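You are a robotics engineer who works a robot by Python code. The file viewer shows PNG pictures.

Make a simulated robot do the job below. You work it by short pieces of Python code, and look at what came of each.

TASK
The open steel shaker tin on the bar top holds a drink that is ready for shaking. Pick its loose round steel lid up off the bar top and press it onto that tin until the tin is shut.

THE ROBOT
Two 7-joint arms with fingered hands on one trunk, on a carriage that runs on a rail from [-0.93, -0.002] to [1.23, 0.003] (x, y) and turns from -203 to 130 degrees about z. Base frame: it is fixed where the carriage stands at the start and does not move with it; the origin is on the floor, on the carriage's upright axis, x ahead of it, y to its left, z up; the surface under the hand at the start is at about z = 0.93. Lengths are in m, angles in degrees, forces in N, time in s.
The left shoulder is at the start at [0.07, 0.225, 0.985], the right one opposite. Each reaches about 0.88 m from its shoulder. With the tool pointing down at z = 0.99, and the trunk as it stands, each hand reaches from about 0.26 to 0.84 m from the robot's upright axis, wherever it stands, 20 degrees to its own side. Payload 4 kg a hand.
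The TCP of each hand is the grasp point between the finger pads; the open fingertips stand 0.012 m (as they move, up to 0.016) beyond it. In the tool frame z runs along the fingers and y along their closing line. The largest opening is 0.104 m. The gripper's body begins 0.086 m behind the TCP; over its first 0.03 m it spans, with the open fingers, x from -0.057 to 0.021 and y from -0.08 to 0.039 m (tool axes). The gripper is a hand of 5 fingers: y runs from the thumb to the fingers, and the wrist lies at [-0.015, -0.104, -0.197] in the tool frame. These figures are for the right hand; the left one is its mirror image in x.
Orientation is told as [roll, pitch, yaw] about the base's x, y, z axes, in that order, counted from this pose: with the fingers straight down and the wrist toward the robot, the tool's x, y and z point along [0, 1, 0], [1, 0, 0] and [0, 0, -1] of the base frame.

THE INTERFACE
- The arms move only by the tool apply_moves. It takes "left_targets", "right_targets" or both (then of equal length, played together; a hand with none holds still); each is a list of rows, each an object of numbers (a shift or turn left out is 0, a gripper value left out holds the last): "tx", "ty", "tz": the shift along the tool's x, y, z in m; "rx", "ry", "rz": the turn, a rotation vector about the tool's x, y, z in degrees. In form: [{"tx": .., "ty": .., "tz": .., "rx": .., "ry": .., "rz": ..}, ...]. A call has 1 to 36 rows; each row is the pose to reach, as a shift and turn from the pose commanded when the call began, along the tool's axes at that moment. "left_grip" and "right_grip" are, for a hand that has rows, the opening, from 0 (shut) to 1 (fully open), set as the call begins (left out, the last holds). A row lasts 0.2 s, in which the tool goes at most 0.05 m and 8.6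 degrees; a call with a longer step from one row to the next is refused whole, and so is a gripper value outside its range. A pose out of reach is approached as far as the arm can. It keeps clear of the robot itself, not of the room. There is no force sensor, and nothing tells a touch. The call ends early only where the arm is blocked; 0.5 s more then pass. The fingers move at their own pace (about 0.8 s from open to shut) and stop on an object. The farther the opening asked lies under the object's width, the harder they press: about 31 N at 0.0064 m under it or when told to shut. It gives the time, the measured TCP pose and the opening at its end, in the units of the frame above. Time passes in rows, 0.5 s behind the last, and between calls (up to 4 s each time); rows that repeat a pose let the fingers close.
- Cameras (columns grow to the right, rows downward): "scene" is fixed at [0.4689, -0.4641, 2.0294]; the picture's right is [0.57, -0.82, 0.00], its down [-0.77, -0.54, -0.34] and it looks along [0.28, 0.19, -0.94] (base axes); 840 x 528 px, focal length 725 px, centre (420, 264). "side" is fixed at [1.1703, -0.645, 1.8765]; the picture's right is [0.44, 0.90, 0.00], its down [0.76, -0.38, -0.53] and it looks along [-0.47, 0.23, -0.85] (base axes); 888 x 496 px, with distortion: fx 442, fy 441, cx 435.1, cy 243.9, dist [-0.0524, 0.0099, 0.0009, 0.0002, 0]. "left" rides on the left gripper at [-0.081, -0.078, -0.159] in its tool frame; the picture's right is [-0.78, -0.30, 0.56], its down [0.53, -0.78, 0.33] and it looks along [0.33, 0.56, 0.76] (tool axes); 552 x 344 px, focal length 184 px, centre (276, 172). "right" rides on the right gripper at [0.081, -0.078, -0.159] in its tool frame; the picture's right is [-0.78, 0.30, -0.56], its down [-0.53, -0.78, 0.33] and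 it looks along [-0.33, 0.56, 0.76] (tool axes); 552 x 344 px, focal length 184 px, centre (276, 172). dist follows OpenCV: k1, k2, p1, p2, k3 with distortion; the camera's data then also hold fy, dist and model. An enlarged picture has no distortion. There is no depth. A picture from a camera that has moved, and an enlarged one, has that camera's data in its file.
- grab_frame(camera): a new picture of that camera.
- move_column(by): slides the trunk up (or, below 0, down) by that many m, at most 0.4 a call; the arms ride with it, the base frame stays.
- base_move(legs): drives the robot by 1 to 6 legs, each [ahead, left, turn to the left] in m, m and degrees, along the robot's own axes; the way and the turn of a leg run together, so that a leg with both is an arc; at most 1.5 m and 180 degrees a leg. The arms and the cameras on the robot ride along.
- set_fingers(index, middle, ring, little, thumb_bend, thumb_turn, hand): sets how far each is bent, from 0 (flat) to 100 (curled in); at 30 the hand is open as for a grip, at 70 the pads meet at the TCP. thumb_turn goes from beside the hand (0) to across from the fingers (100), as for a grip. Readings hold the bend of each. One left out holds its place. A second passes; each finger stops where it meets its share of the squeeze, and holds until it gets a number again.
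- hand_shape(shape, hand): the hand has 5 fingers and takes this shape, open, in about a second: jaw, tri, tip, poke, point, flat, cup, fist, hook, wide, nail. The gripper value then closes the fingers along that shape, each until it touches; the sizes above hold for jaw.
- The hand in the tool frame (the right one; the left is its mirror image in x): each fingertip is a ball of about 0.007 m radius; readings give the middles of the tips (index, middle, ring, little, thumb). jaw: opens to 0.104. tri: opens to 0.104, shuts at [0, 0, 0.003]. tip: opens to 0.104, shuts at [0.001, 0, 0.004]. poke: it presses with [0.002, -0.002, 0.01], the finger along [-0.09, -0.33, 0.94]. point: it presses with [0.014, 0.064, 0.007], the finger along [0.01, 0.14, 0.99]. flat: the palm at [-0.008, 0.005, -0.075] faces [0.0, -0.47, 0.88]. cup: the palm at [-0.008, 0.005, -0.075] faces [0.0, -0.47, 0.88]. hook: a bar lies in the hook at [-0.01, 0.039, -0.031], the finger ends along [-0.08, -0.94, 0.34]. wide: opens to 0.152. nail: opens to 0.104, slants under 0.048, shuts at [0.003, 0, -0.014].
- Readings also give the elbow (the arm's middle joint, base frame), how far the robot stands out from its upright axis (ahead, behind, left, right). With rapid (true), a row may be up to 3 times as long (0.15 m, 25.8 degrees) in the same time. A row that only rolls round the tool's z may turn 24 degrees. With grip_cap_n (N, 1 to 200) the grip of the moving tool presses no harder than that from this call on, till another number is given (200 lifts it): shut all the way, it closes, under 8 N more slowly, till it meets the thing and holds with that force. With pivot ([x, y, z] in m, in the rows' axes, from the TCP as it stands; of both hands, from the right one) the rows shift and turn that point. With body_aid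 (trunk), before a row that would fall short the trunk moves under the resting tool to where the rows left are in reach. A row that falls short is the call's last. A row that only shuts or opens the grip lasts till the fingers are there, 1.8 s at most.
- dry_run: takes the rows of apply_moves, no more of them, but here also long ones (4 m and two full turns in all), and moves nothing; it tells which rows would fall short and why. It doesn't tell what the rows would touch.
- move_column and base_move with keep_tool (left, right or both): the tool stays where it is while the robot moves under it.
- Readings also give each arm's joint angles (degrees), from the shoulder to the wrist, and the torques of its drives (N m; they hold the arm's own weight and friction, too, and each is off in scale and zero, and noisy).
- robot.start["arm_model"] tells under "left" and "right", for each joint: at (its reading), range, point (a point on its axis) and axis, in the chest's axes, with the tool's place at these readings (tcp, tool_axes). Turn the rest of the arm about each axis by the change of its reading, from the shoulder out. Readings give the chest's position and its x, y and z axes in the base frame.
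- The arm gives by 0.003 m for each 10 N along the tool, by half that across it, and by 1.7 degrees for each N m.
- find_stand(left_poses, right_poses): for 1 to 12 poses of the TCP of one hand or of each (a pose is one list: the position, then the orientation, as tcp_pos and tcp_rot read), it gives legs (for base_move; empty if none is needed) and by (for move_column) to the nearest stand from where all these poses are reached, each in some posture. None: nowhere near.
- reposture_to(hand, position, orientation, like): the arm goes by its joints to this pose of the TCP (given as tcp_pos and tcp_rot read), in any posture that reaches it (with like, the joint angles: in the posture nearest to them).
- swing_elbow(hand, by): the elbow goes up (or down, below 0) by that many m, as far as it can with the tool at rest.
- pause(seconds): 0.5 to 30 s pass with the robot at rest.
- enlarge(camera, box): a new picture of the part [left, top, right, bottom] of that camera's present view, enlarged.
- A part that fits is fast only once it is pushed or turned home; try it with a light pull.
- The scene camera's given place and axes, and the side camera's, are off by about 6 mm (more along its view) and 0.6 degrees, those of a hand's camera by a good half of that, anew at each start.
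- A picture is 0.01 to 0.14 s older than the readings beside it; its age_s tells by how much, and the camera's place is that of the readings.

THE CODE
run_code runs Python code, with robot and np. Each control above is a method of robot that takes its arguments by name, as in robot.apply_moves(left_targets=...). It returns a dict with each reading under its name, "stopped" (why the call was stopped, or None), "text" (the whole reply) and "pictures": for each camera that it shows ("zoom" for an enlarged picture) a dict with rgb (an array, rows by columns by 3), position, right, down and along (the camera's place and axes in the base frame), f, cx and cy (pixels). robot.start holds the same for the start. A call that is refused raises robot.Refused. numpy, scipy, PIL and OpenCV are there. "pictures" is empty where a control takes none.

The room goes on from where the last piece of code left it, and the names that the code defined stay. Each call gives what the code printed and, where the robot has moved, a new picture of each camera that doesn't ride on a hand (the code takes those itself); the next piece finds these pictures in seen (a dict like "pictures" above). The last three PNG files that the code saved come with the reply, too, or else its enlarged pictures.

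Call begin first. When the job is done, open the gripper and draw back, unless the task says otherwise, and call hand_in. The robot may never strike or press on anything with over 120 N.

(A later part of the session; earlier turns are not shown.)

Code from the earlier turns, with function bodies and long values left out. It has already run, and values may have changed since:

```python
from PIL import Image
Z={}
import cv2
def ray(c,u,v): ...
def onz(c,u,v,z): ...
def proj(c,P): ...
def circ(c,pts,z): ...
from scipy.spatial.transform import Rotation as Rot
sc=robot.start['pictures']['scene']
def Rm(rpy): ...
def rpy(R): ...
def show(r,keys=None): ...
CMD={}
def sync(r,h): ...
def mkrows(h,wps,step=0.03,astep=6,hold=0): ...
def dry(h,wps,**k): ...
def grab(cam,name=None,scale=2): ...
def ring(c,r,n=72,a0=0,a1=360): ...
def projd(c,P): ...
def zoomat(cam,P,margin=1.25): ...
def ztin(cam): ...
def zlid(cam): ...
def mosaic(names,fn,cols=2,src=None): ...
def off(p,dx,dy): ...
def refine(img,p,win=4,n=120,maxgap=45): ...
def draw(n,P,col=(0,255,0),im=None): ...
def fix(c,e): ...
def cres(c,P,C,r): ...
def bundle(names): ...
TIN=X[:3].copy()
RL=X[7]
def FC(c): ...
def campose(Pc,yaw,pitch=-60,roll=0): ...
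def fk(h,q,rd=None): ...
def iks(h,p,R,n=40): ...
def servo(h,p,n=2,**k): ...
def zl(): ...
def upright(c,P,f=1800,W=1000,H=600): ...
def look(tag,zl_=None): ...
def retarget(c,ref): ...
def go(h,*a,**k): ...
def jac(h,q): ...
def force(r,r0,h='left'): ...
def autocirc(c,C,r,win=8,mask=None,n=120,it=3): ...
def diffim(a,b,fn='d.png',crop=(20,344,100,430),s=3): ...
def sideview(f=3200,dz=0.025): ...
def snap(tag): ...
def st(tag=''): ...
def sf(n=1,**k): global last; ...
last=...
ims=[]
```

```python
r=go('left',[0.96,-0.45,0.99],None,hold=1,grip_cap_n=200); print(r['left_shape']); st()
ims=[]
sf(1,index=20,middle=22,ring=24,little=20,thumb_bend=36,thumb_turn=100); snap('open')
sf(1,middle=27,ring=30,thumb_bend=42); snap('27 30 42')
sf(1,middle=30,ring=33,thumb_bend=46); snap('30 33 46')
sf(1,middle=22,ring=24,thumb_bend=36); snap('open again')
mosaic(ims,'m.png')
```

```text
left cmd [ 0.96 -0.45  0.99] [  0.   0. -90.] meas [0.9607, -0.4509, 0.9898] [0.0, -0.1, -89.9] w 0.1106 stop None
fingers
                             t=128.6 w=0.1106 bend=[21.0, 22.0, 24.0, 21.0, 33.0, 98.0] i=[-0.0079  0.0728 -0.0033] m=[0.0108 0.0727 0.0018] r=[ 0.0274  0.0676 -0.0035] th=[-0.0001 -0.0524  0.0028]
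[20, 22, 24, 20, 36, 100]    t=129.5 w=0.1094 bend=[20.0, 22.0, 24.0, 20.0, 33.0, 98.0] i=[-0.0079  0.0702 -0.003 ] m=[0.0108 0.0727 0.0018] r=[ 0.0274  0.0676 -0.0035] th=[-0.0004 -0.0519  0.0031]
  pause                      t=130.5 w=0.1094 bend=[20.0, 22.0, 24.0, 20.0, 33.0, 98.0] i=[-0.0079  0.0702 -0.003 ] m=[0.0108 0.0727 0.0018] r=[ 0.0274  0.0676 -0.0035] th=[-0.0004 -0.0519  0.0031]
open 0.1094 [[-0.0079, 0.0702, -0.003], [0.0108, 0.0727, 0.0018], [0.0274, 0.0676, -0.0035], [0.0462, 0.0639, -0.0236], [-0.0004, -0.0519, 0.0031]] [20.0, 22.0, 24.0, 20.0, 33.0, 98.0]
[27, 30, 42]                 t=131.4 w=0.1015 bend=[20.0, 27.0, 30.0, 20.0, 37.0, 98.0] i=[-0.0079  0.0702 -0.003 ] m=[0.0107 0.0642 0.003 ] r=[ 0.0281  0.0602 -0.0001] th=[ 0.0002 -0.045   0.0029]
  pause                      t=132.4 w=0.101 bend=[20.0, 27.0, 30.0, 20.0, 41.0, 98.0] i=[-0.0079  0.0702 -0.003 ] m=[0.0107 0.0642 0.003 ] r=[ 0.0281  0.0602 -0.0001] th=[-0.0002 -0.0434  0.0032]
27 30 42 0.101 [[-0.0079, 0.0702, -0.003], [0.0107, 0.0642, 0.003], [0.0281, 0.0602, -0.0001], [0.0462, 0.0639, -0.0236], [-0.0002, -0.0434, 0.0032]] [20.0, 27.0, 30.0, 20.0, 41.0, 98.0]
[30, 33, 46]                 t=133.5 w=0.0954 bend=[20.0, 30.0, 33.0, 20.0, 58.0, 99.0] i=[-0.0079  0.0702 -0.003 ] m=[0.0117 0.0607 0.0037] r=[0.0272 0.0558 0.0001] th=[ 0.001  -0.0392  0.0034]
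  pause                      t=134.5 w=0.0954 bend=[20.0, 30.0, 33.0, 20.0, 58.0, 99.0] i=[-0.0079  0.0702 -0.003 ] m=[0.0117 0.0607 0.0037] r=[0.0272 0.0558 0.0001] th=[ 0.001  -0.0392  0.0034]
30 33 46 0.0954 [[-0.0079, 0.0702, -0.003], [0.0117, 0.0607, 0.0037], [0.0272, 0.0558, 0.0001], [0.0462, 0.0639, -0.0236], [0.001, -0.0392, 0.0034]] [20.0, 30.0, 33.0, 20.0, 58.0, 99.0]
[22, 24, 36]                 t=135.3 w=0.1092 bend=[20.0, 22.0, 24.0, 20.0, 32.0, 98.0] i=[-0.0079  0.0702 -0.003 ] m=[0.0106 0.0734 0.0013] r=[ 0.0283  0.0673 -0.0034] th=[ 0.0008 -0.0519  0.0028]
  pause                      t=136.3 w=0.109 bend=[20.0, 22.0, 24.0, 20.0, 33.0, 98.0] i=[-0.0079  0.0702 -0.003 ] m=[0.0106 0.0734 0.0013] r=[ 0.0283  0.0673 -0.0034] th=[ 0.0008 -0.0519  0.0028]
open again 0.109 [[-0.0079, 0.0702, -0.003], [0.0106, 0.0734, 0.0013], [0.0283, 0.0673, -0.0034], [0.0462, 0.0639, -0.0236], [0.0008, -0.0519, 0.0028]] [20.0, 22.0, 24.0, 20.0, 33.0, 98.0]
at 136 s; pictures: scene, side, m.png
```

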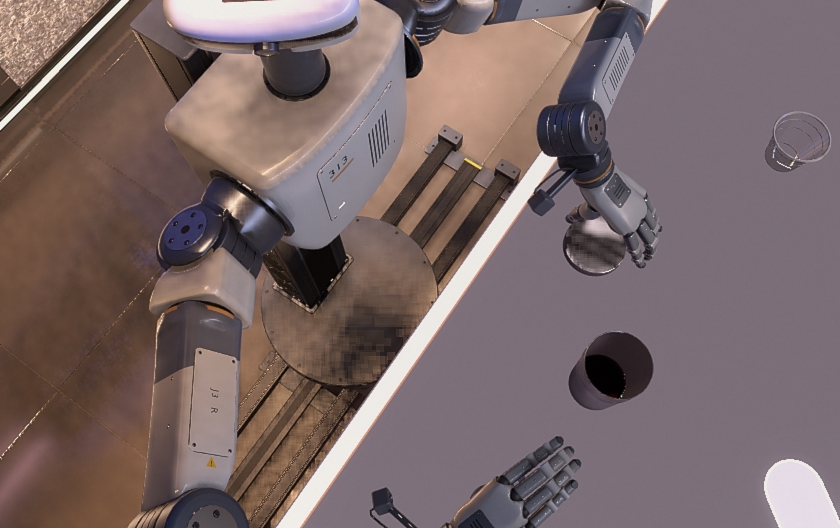

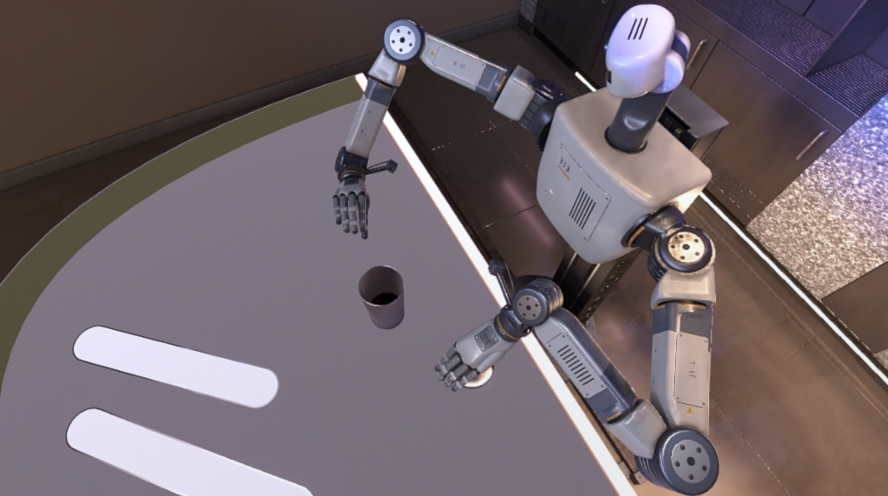

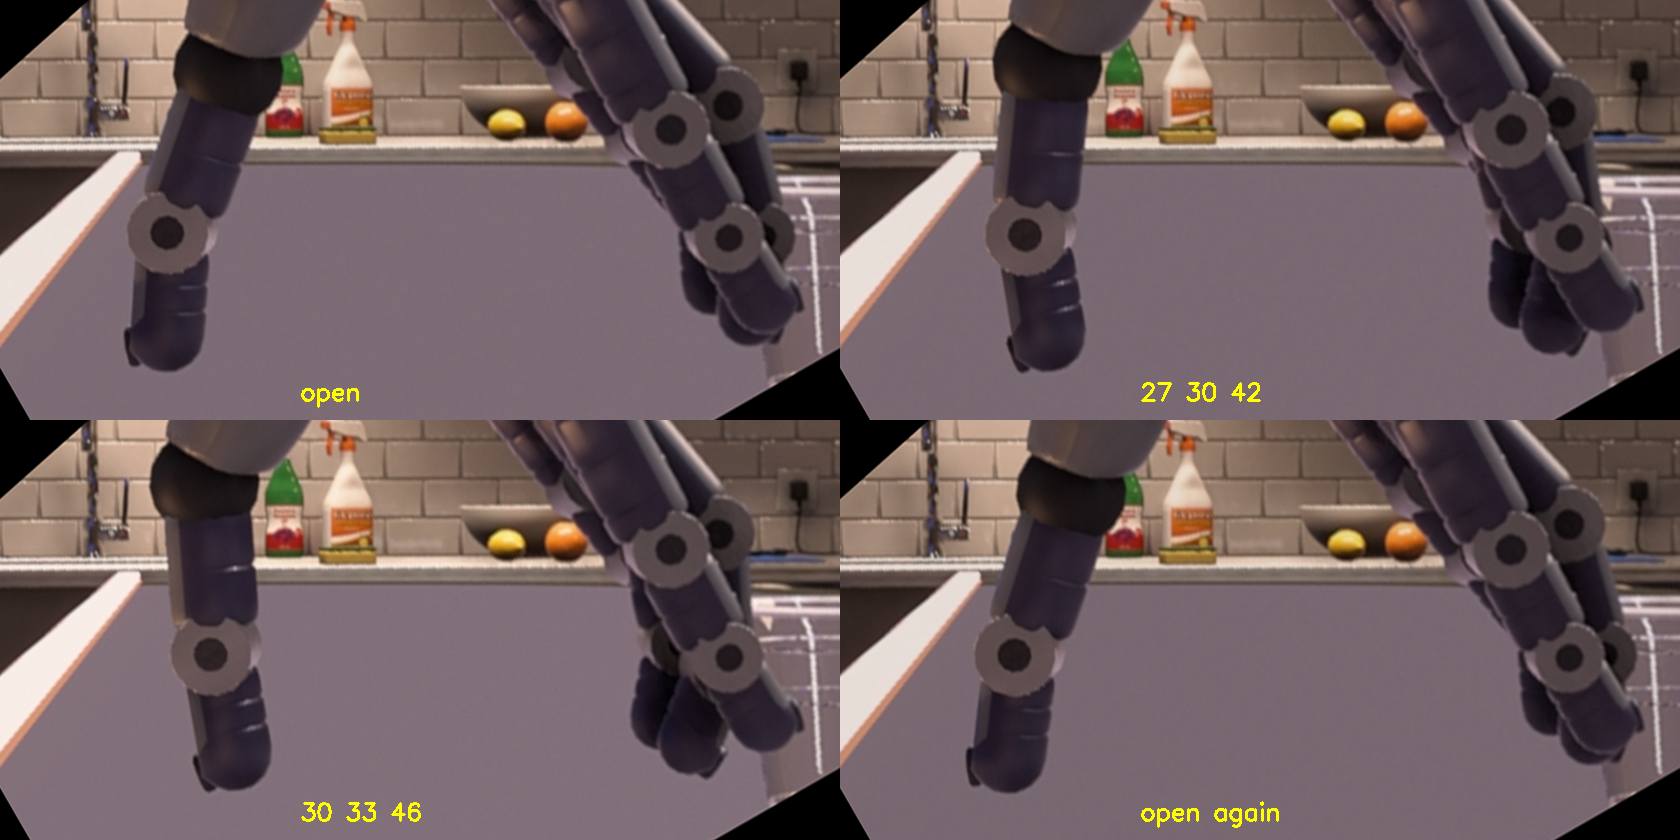

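```python
sf(0,index=14,middle=22,ring=24,little=15,thumb_bend=35,thumb_turn=100)
g0=onz(FC({**sc,'cam':'scene'}),594,246,0.9474)
Z['n_s']=zoomat('scene',ring(g0,0.06),1.1); Z['n_l']=zoomat('left',ring(g0,0.06),1.1)
ims=[];Cs=[]
for n in ['n_s','n_l']:
    C,o,e=autocirc(Z[n],g0,RL,win=16,it=4); print(n,C.round(4),e); ims.append(draw(n,proj(FC(Z[n]),ring(C,RL)))); Cs.append(C)
mosaic(ims,'m.png')
LID4=np.mean(Cs,0)
p=np.array([LID4[0]-0.009-0.0015,LID4[1]+0.0095+0.0008,0.9420])
go('left',[p[0],p[1],0.968],None,step=0.012,hold=1)
v=sideview(); Image.fromarray(v['rgb']).save('u.png')
```

```text
[14, 22, 24, 15, 35, 100]    t=137.2 w=0.12 bend=[15.0, 22.0, 24.0, 14.0, 33.0, 98.0] i=[-0.0091  0.0801 -0.0096] m=[0.0106 0.0734 0.0013] r=[ 0.0283  0.0673 -0.0034] th=[-0.0008 -0.0547  0.0028]
n_s [ 0.965  -0.449   0.9474] 0.0003086366725324613
n_l [ 0.9648 -0.4484  0.9474] 0.00025309616210671126
left cmd [ 0.9544 -0.4384  0.968 ] [  0.   0. -90.] meas [0.9572, -0.4374, 0.9657] [0.0, -0.1, -89.9] w 0.12 stop None
at 138 s; pictures: scene, side, m.png, u.png
```

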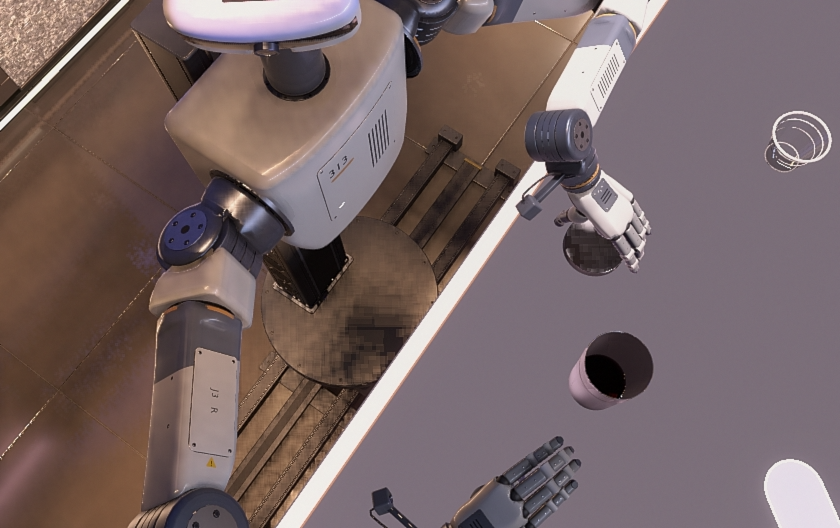

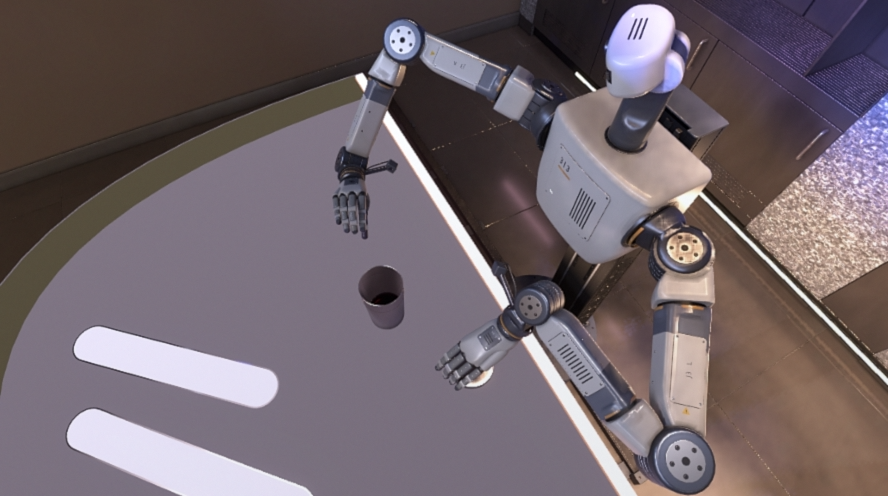

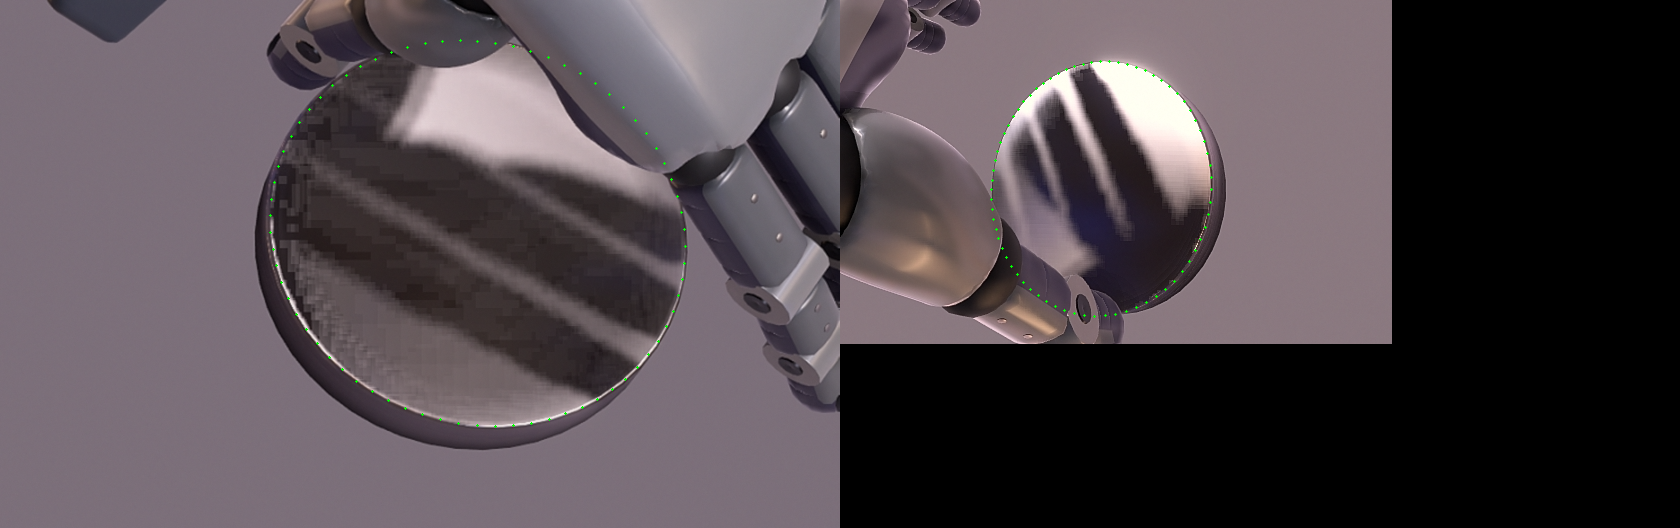

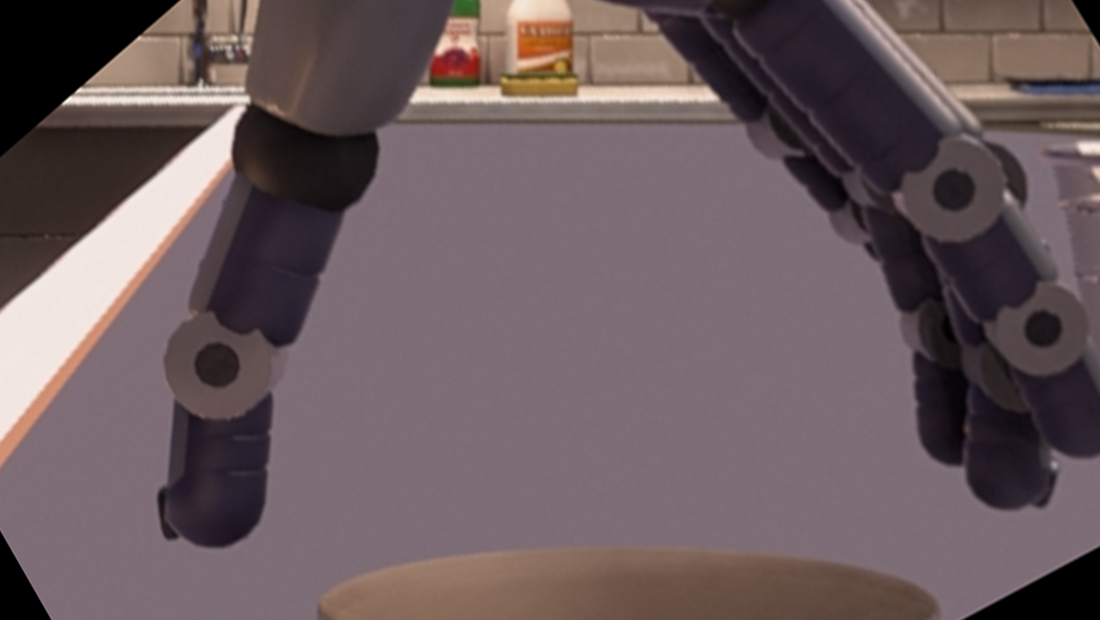

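```python
p=np.array([0.9540,-0.4393,0.9420])
go('left',p,None,step=0.006,hold=2)
ims=[]
def snap(tag):
    v=sideview(f=2600,dz=0.012); im=v['rgb'][130:520,200:1040].copy(); cv2.putText(im,tag,(300,30),0,0.8,(255,255,0),2); ims.append(im)
snap('open')
sf(0,middle=26,ring=28,thumb_bend=39); snap('26 28 39')
sf(1,middle=28,ring=31,thumb_bend=42); snap('28 31 42')
sf(1,middle=30,ring=33,thumb_bend=44); snap('30 33 44')
mosaic(ims,'m.png')
Z['k0']=zl(); Image.fromarray(Z['k0']['rgb']).resize((1104,688),Image.LANCZOS).save('l.png')
```

```text
left cmd [ 0.954  -0.4393  0.942 ] [  0.   0. -90.] meas [0.9566, -0.4399, 0.9421] [0.0, -0.1, -89.9] w 0.12 stop None
[26, 28, 39]                 t=140.7 w=0.1167 bend=[15.0, 26.0, 28.0, 14.0, 33.0, 98.0] i=[-0.0091  0.0801 -0.0096] m=[0.0106 0.0659 0.0038] r=[ 0.0282  0.0625 -0.0012] th=[ 0.0009 -0.0496  0.0032]
[28, 31, 42]                 t=142.0 w=0.1146 bend=[15.0, 28.0, 31.0, 14.0, 36.0, 98.0] i=[-0.0091  0.0801 -0.0096] m=[0.011  0.0624 0.0029] r=[ 0.0286  0.0583 -0.0003] th=[ 0.0002 -0.0486  0.0017]
  pause                      t=143.0 w=0.1152 bend=[15.0, 29.0, 32.0, 14.0, 36.0, 98.0] i=[-0.0091  0.0801 -0.0096] m=[0.0122 0.0598 0.0038] r=[0.0273 0.0552 0.0024] th=[ 0.0009 -0.0491  0.0019]
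[30, 33, 44]                 t=143.9 w=0.1164 bend=[15.0, 30.0, 32.0, 14.0, 37.0, 100.0] i=[-0.0091  0.0801 -0.0096] m=[0.0105 0.0581 0.0035] r=[ 0.0278  0.0576 -0.0004] th=[ 0.0048 -0.0504  0.0026]
  pause                      t=144.9 w=0.1169 bend=[15.0, 31.0, 33.0, 14.0, 37.0, 100.0] i=[-0.0091  0.0801 -0.0096] m=[0.0116 0.0578 0.0042] r=[0.0283 0.0561 0.    ] th=[ 0.0048 -0.0504  0.0026]
at 145 s; pictures: scene, side, m.png, l.png
```

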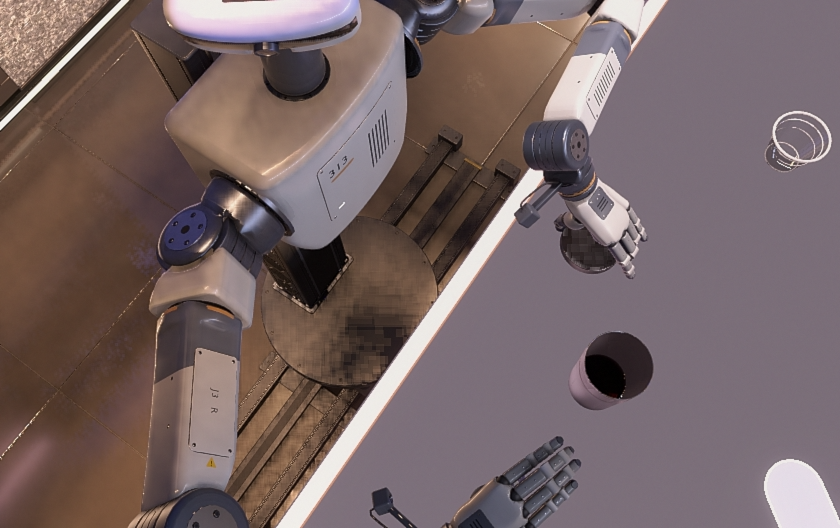

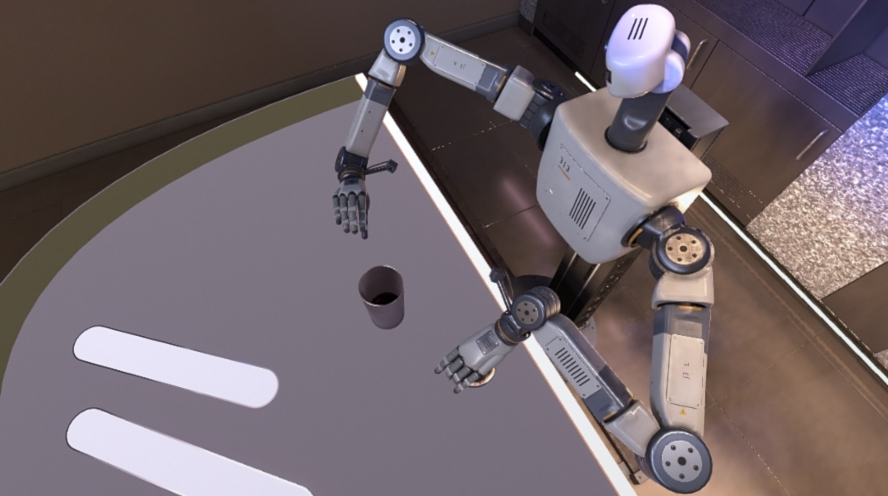

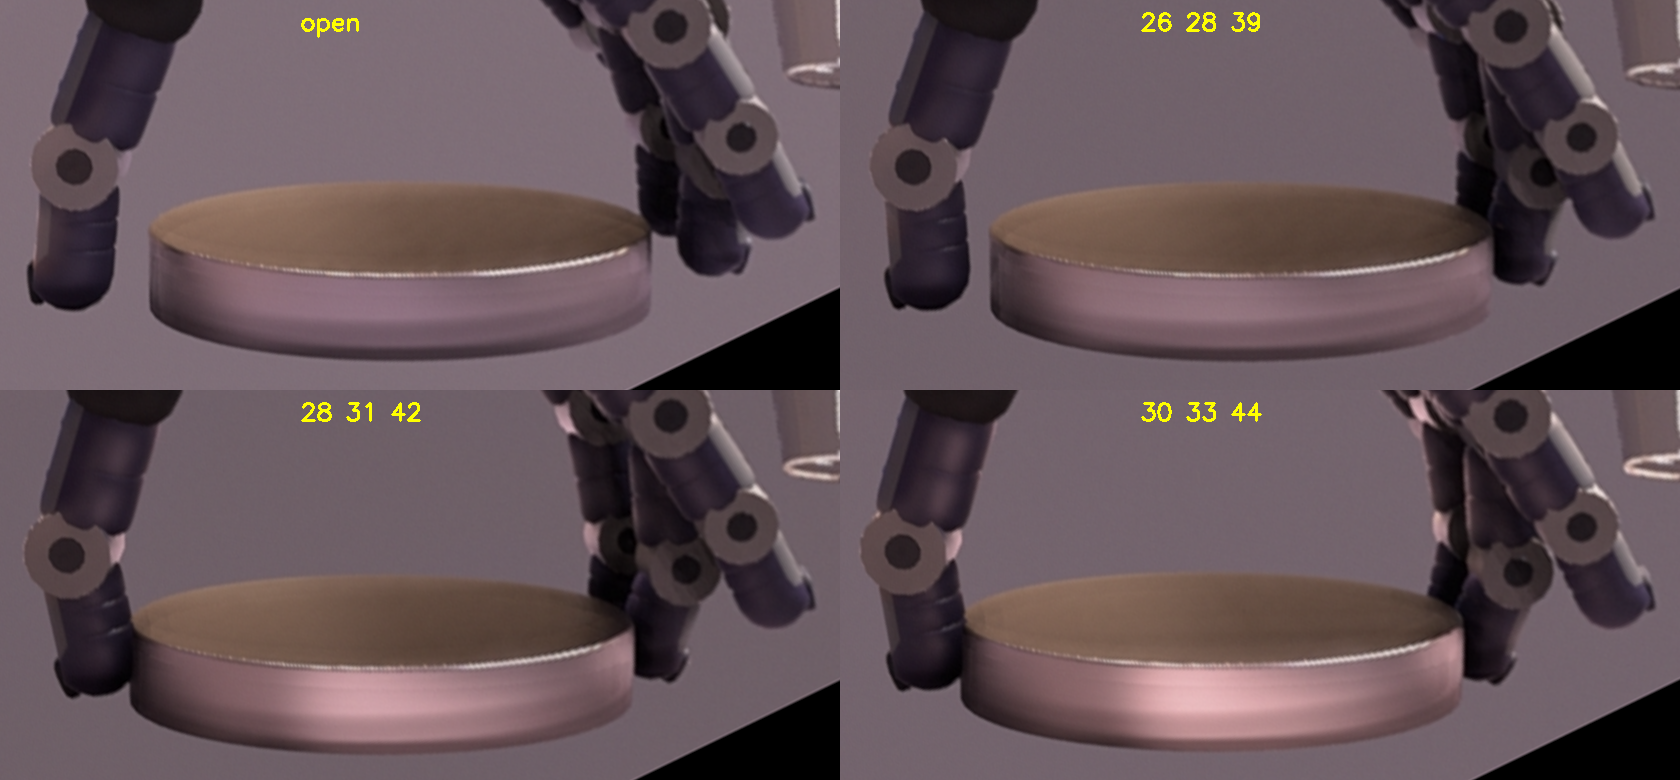

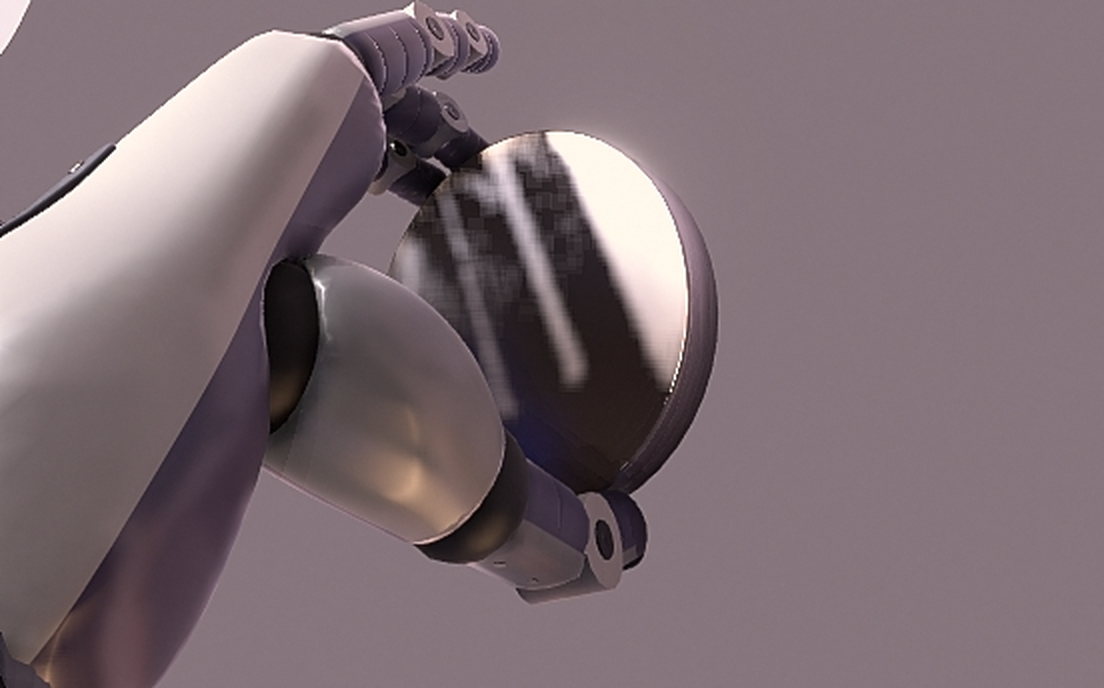

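```python
ims=[]
go('left',p+[0,0,0.005],None,step=0.002,hold=2); st(); snap('lift'); Z['k1']=zl()
last=robot.pause(seconds=6); st(); snap('6 s'); Z['k2']=zl()
go('left',None,wps=[(p+[-0.04,0,0.006],None),(p+[0.04,0,0.006],None),(p+[0,-0.03,0.006],None),(p+[0,0,0.015],None),(p+[0,0,0.005],None)],step=0.02,hold=2); st(); snap('moved'); Z['k3']=zl()
last=robot.pause(seconds=6); st(); snap('+6 s'); Z['k4']=zl()
mosaic(ims,'m.png'); diffim('k1','k4')
```

```text
left cmd [ 0.954  -0.4393  0.947 ] [  0.   0. -90.] meas [0.9553, -0.4384, 0.9462] [0.0, -0.1, -89.9] w 0.117 stop None
                             t=146.0 w=0.117 bend=[15.0, 31.0, 33.0, 14.0, 37.0, 100.0] i=[-0.0091  0.0801 -0.0096] m=[0.0116 0.0578 0.0042] r=[0.0283 0.0561 0.    ] th=[ 0.0042 -0.0516  0.0022]
                             t=152.0 w=0.117 bend=[15.0, 31.0, 33.0, 14.0, 37.0, 100.0] i=[-0.0091  0.0801 -0.0096] m=[0.0116 0.0578 0.0042] r=[0.0283 0.0561 0.    ] th=[ 0.0042 -0.0516  0.0022]
left cmd [ 0.954  -0.4393  0.947 ] [  0.   0. -90.] meas [0.9553, -0.4384, 0.9464] [0.0, -0.1, -89.9] w 0.117 stop None
                             t=155.2 w=0.117 bend=[15.0, 31.0, 33.0, 14.0, 37.0, 100.0] i=[-0.0091  0.0801 -0.0096] m=[0.0116 0.0578 0.0042] r=[0.0283 0.0561 0.    ] th=[ 0.0042 -0.0516  0.0022]
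                             t=161.2 w=0.117 bend=[15.0, 31.0, 33.0, 14.0, 37.0, 100.0] i=[-0.0091  0.0801 -0.0096] m=[0.0116 0.0578 0.0042] r=[0.0283 0.0561 0.    ] th=[ 0.0042 -0.0516  0.0022]
at 161 s; pictures: scene, side, m.png, d.png
```

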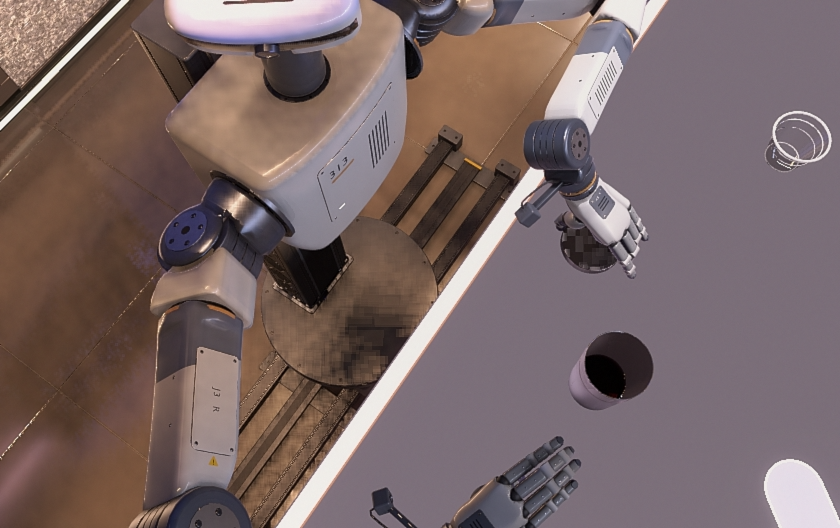

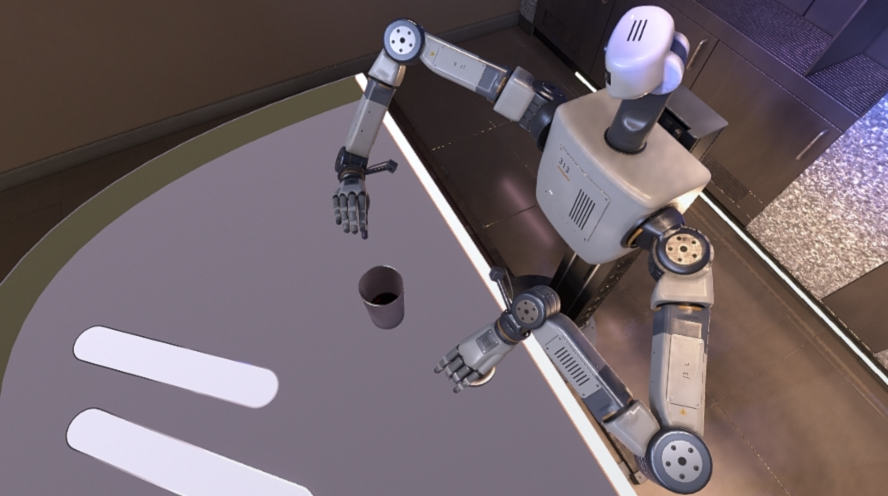

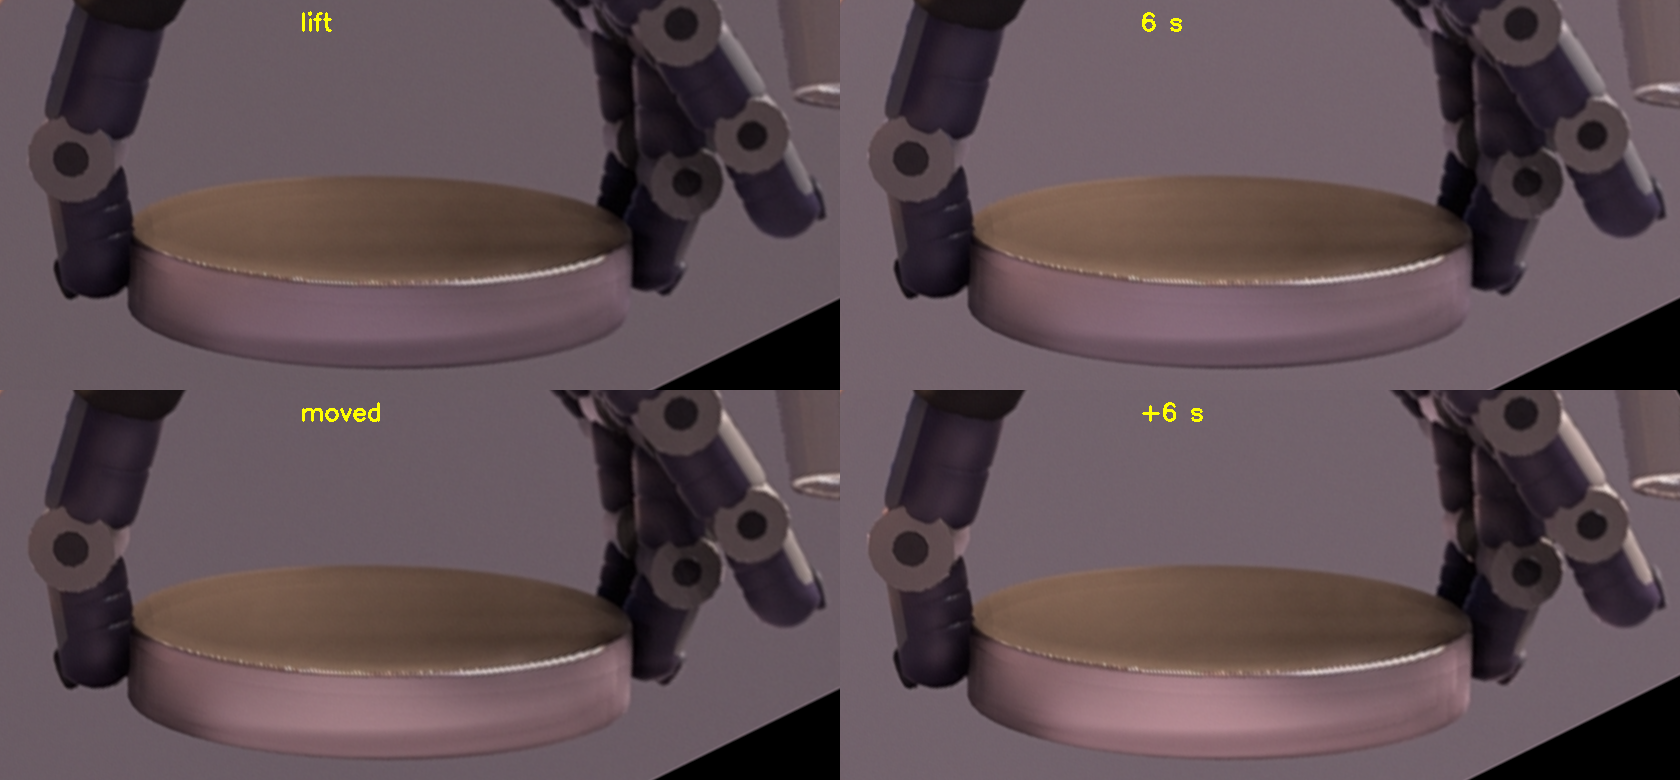

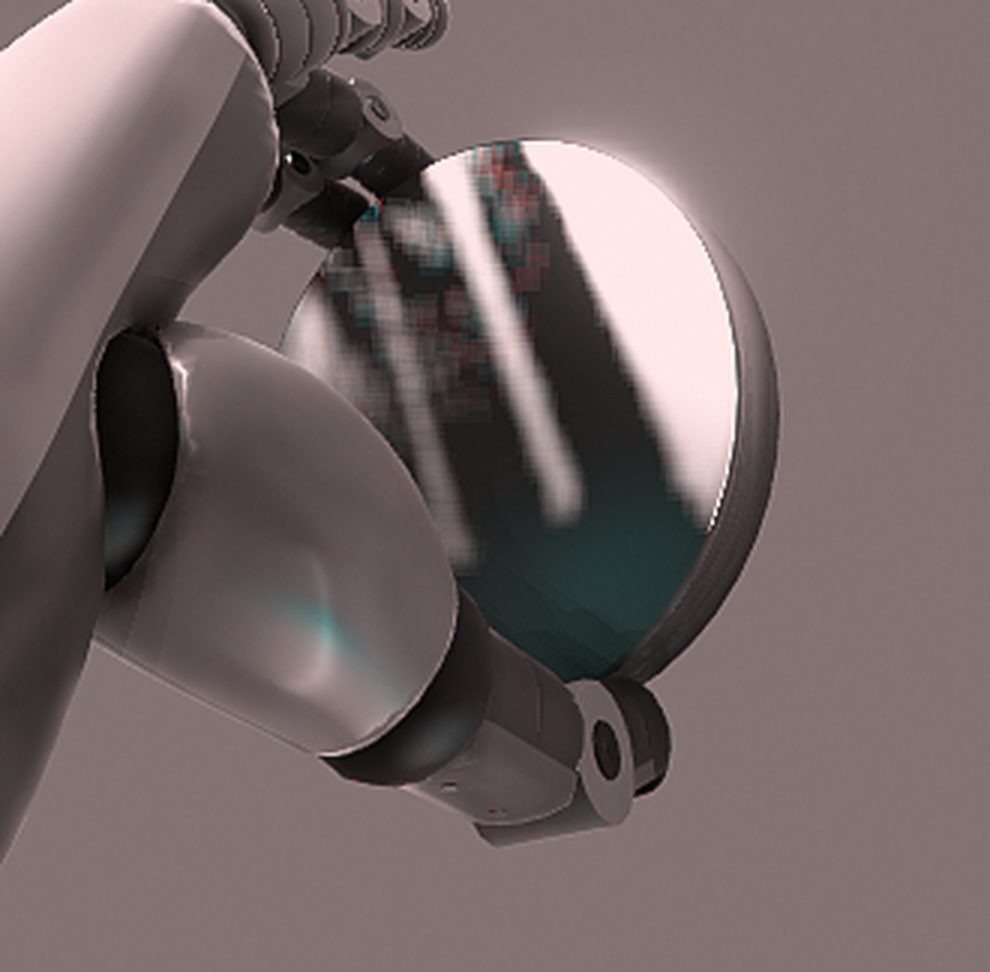

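```python
pR,RR=campose([0.535,-0.52,1.092],-30)
dry('right',[(pR+[-0.03,0,0.0],RR),(pR,RR)],step=0.02)
r=go('right',None,wps=[(pR+[-0.03,0,0.0],RR),(pR,RR)],step=0.02,hold=1)
r=go('left',[0.954,-0.45,1.03],None,step=0.012,hold=1); st(); Z['k5']=zl()
diffim('k4','k5')
```

```text
every row is in reach
right fingertips at the last pose, as now bent (base frame): [[0.676, -0.688, 1.128], [0.669, -0.704, 1.128], [0.658, -0.717, 1.13], [0.635, -0.721, 1.138], [0.622, -0.663, 1.027]]
right cmd [ 0.6475 -0.6785  1.08  ] [  0. -60. -30.] meas [0.6461, -0.6765, 1.0791] [0.0, -59.8, -30.3] w 0.1039 stop None
left cmd [ 0.954 -0.45   1.03 ] [  0.   0. -90.] meas [0.9554, -0.4496, 1.0297] [0.0, -0.1, -89.9] w 0.117 stop None
                             t=165.5 w=0.117 bend=[15.0, 31.0, 33.0, 14.0, 37.0, 100.0] i=[-0.0091  0.0801 -0.0096] m=[0.0116 0.0578 0.0042] r=[0.027  0.0562 0.0002] th=[ 0.0042 -0.0516  0.0022]
at 166 s; pictures: scene, side, d.png
```

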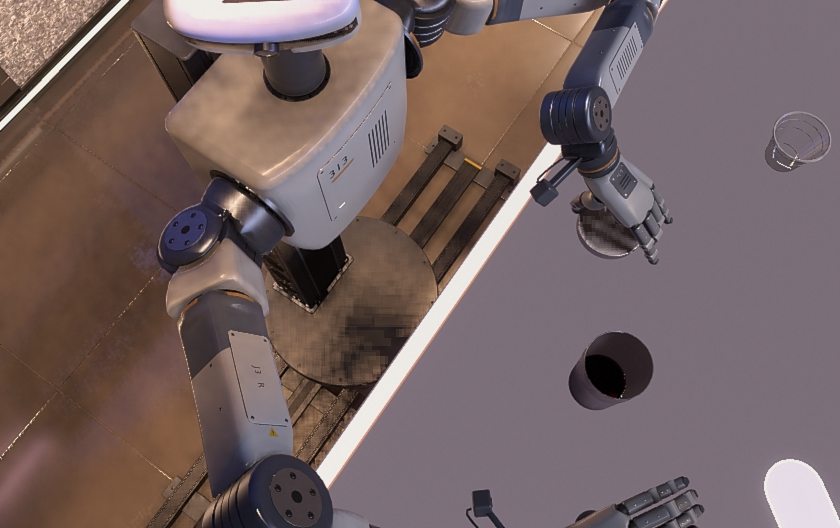

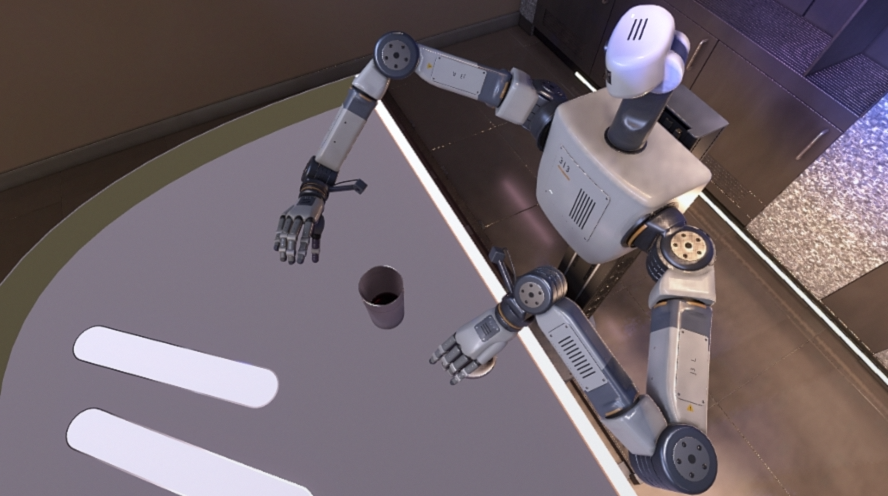

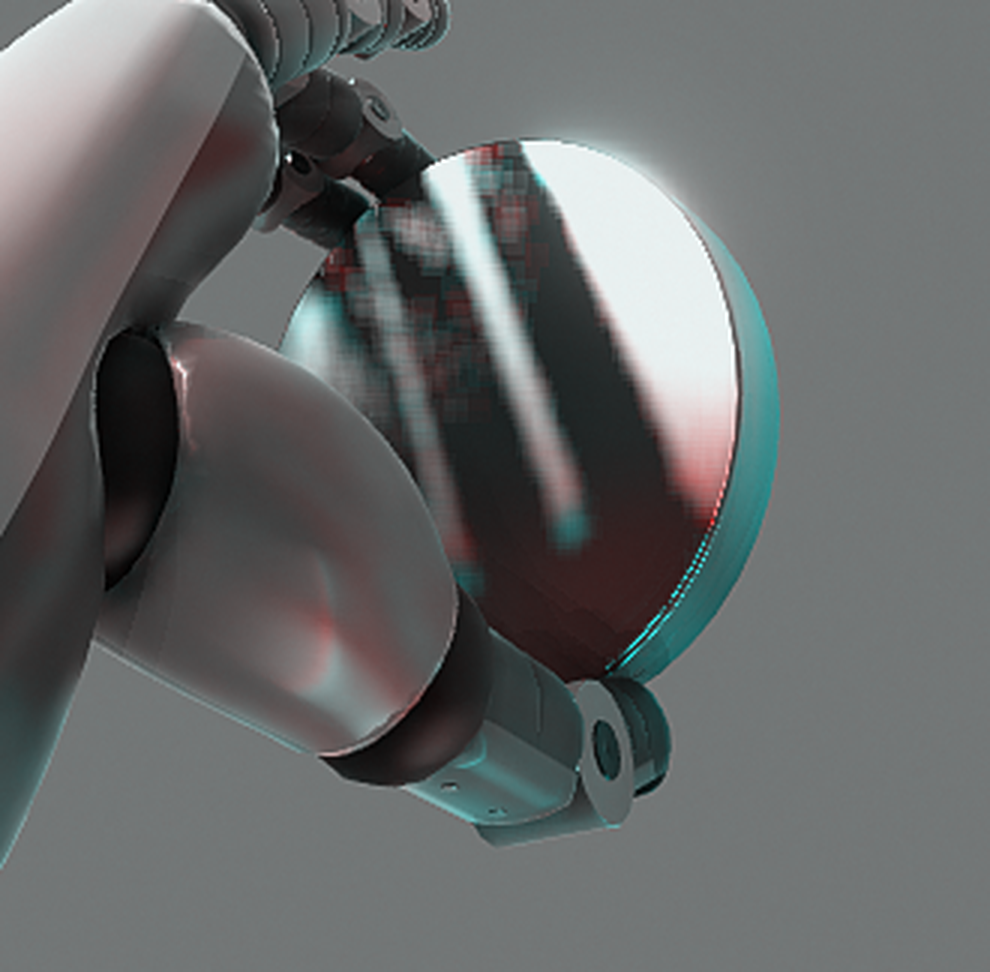

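```python
r=go('left',[0.92,-0.50,1.125],None,step=0.012,hold=1); st(); Z['k6']=zl()
assert abs(last['left_fingertips'][4][1]+0.0516)<0.003
r=go('left',None,wps=[([TIN[0]-0.012,TIN[1]+0.003,1.125],None),([TIN[0]-0.012,TIN[1]+0.003,1.112],None)],step=0.012,hold=2); st()
look('b')
```

```text
left cmd [ 0.92  -0.5    1.125] [  0.   0. -90.] meas [0.9218, -0.4996, 1.1251] [0.0, 0.0, -89.9] w 0.117 stop None
                             t=167.9 w=0.117 bend=[15.0, 31.0, 33.0, 14.0, 37.0, 100.0] i=[-0.0091  0.0801 -0.0096] m=[0.0118 0.0586 0.0049] r=[0.027  0.0562 0.0002] th=[ 0.0042 -0.0516  0.0022]
left cmd [ 0.7616 -0.5581  1.112 ] [  0.   0. -90.] meas [0.7629, -0.5589, 1.1118] [0.0, -0.1, -90.0] w 0.117 stop None
                             t=171.8 w=0.117 bend=[15.0, 31.0, 33.0, 14.0, 37.0, 100.0] i=[-0.0091  0.0801 -0.0096] m=[0.0118 0.0586 0.0049] r=[0.027  0.0562 0.0002] th=[ 0.0042 -0.0516  0.0022]
at 172 s; pictures: scene, side, u.png, s.png, m.png
```

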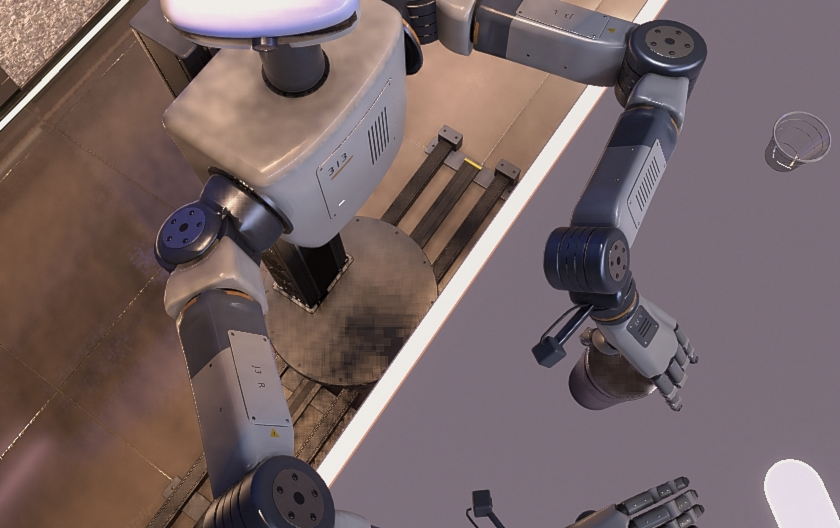

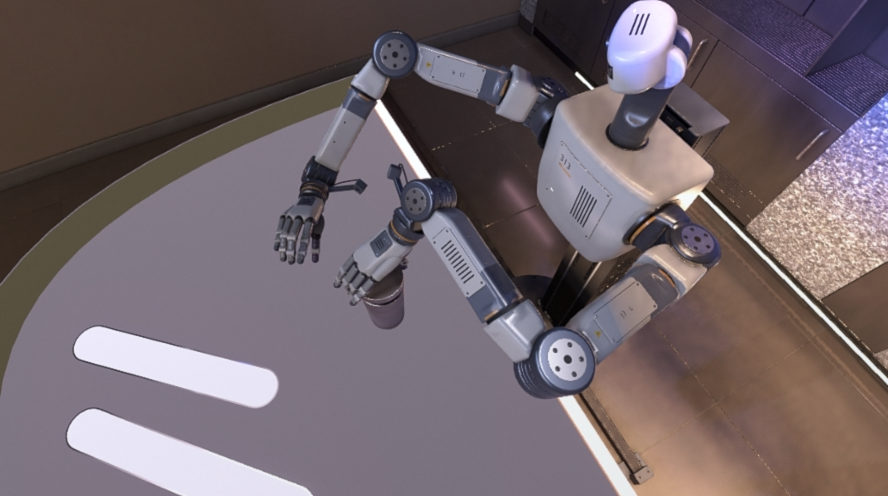

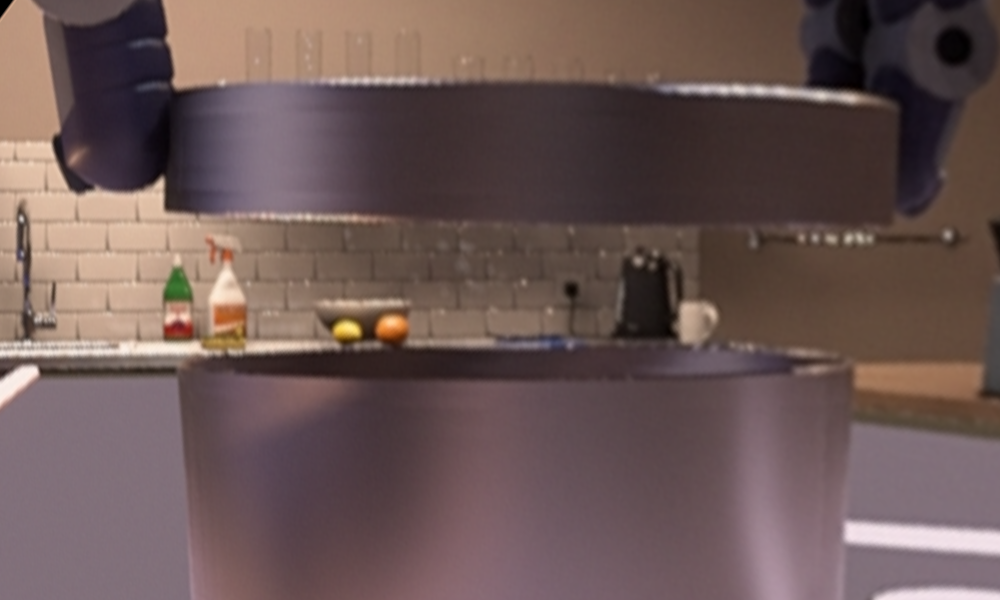

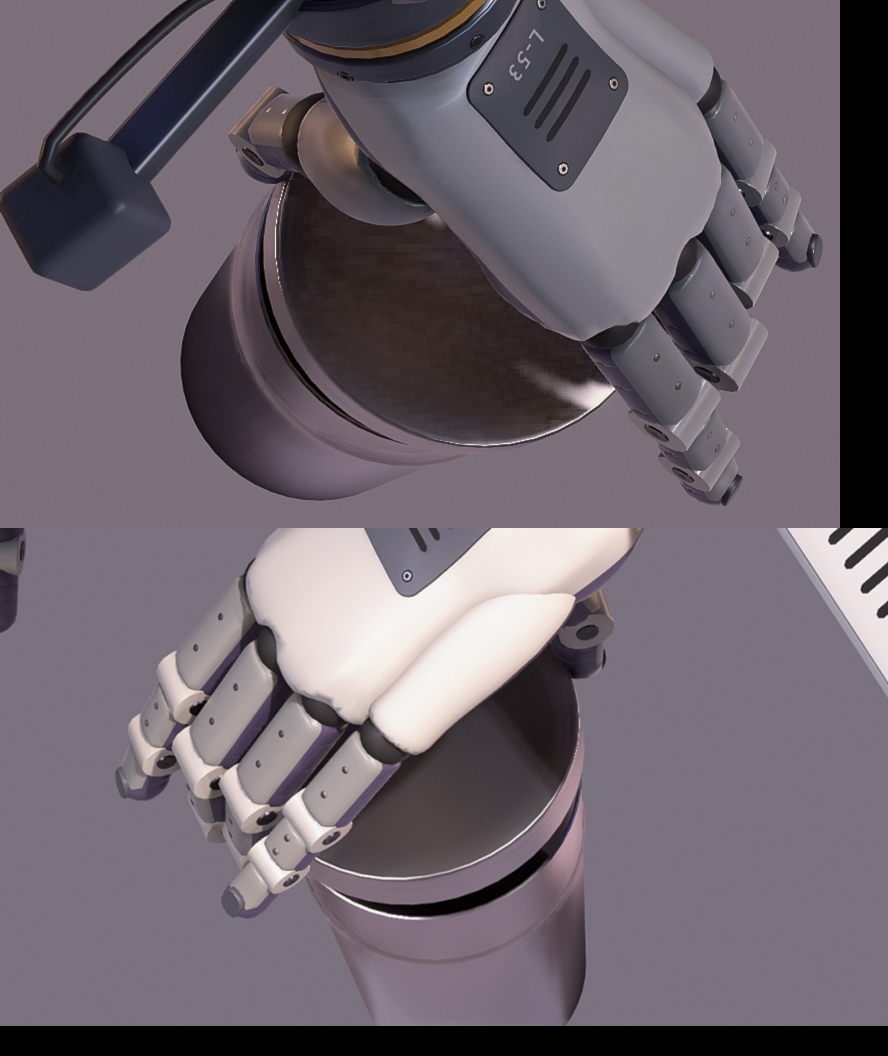

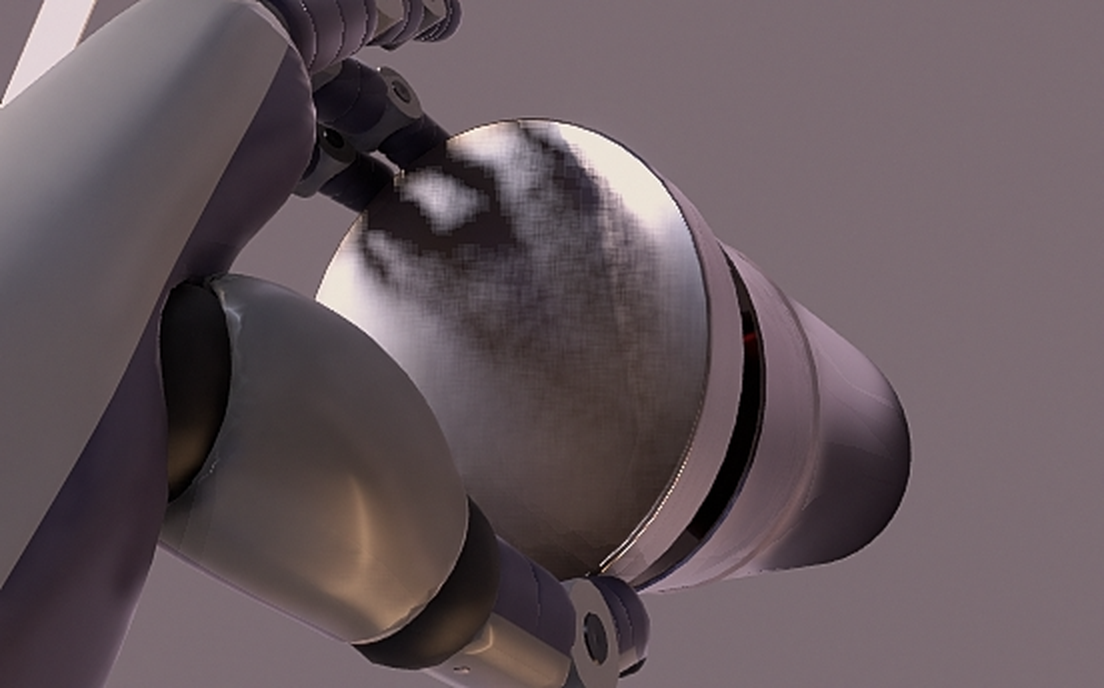

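```python
def adjust(dp,rv=(0,0,0),step=0.004,hold=2):
    p0,Rc=CMD['left']; c=p0+Rc@np.array([0.011,0.003,0.003]); Q=Rot.from_rotvec(rv,degrees=True).as_matrix()
    return go('left',c+Q@(p0-c)+np.array(dp),Q@Rc,step=step,astep=1.5,hold=hold)
adjust([0.0003,0.0018,-0.012],[-0.6,2.5,0]); st()
look('c')
```

```text
left cmd [ 0.762  -0.5563  1.1004] [ -2.5  -0.6 -90. ] meas [0.7654, -0.5553, 1.1003] [-2.4, -0.4, -89.9] w 0.117 stop None
                             t=172.9 w=0.117 bend=[15.0, 31.0, 33.0, 14.0, 37.0, 100.0] i=[-0.0091  0.0801 -0.0096] m=[0.0118 0.0586 0.0049] r=[0.027  0.0562 0.0002] th=[ 0.0042 -0.0516  0.0022]
at 173 s; pictures: scene, side, u.png, s.png, m.png
```

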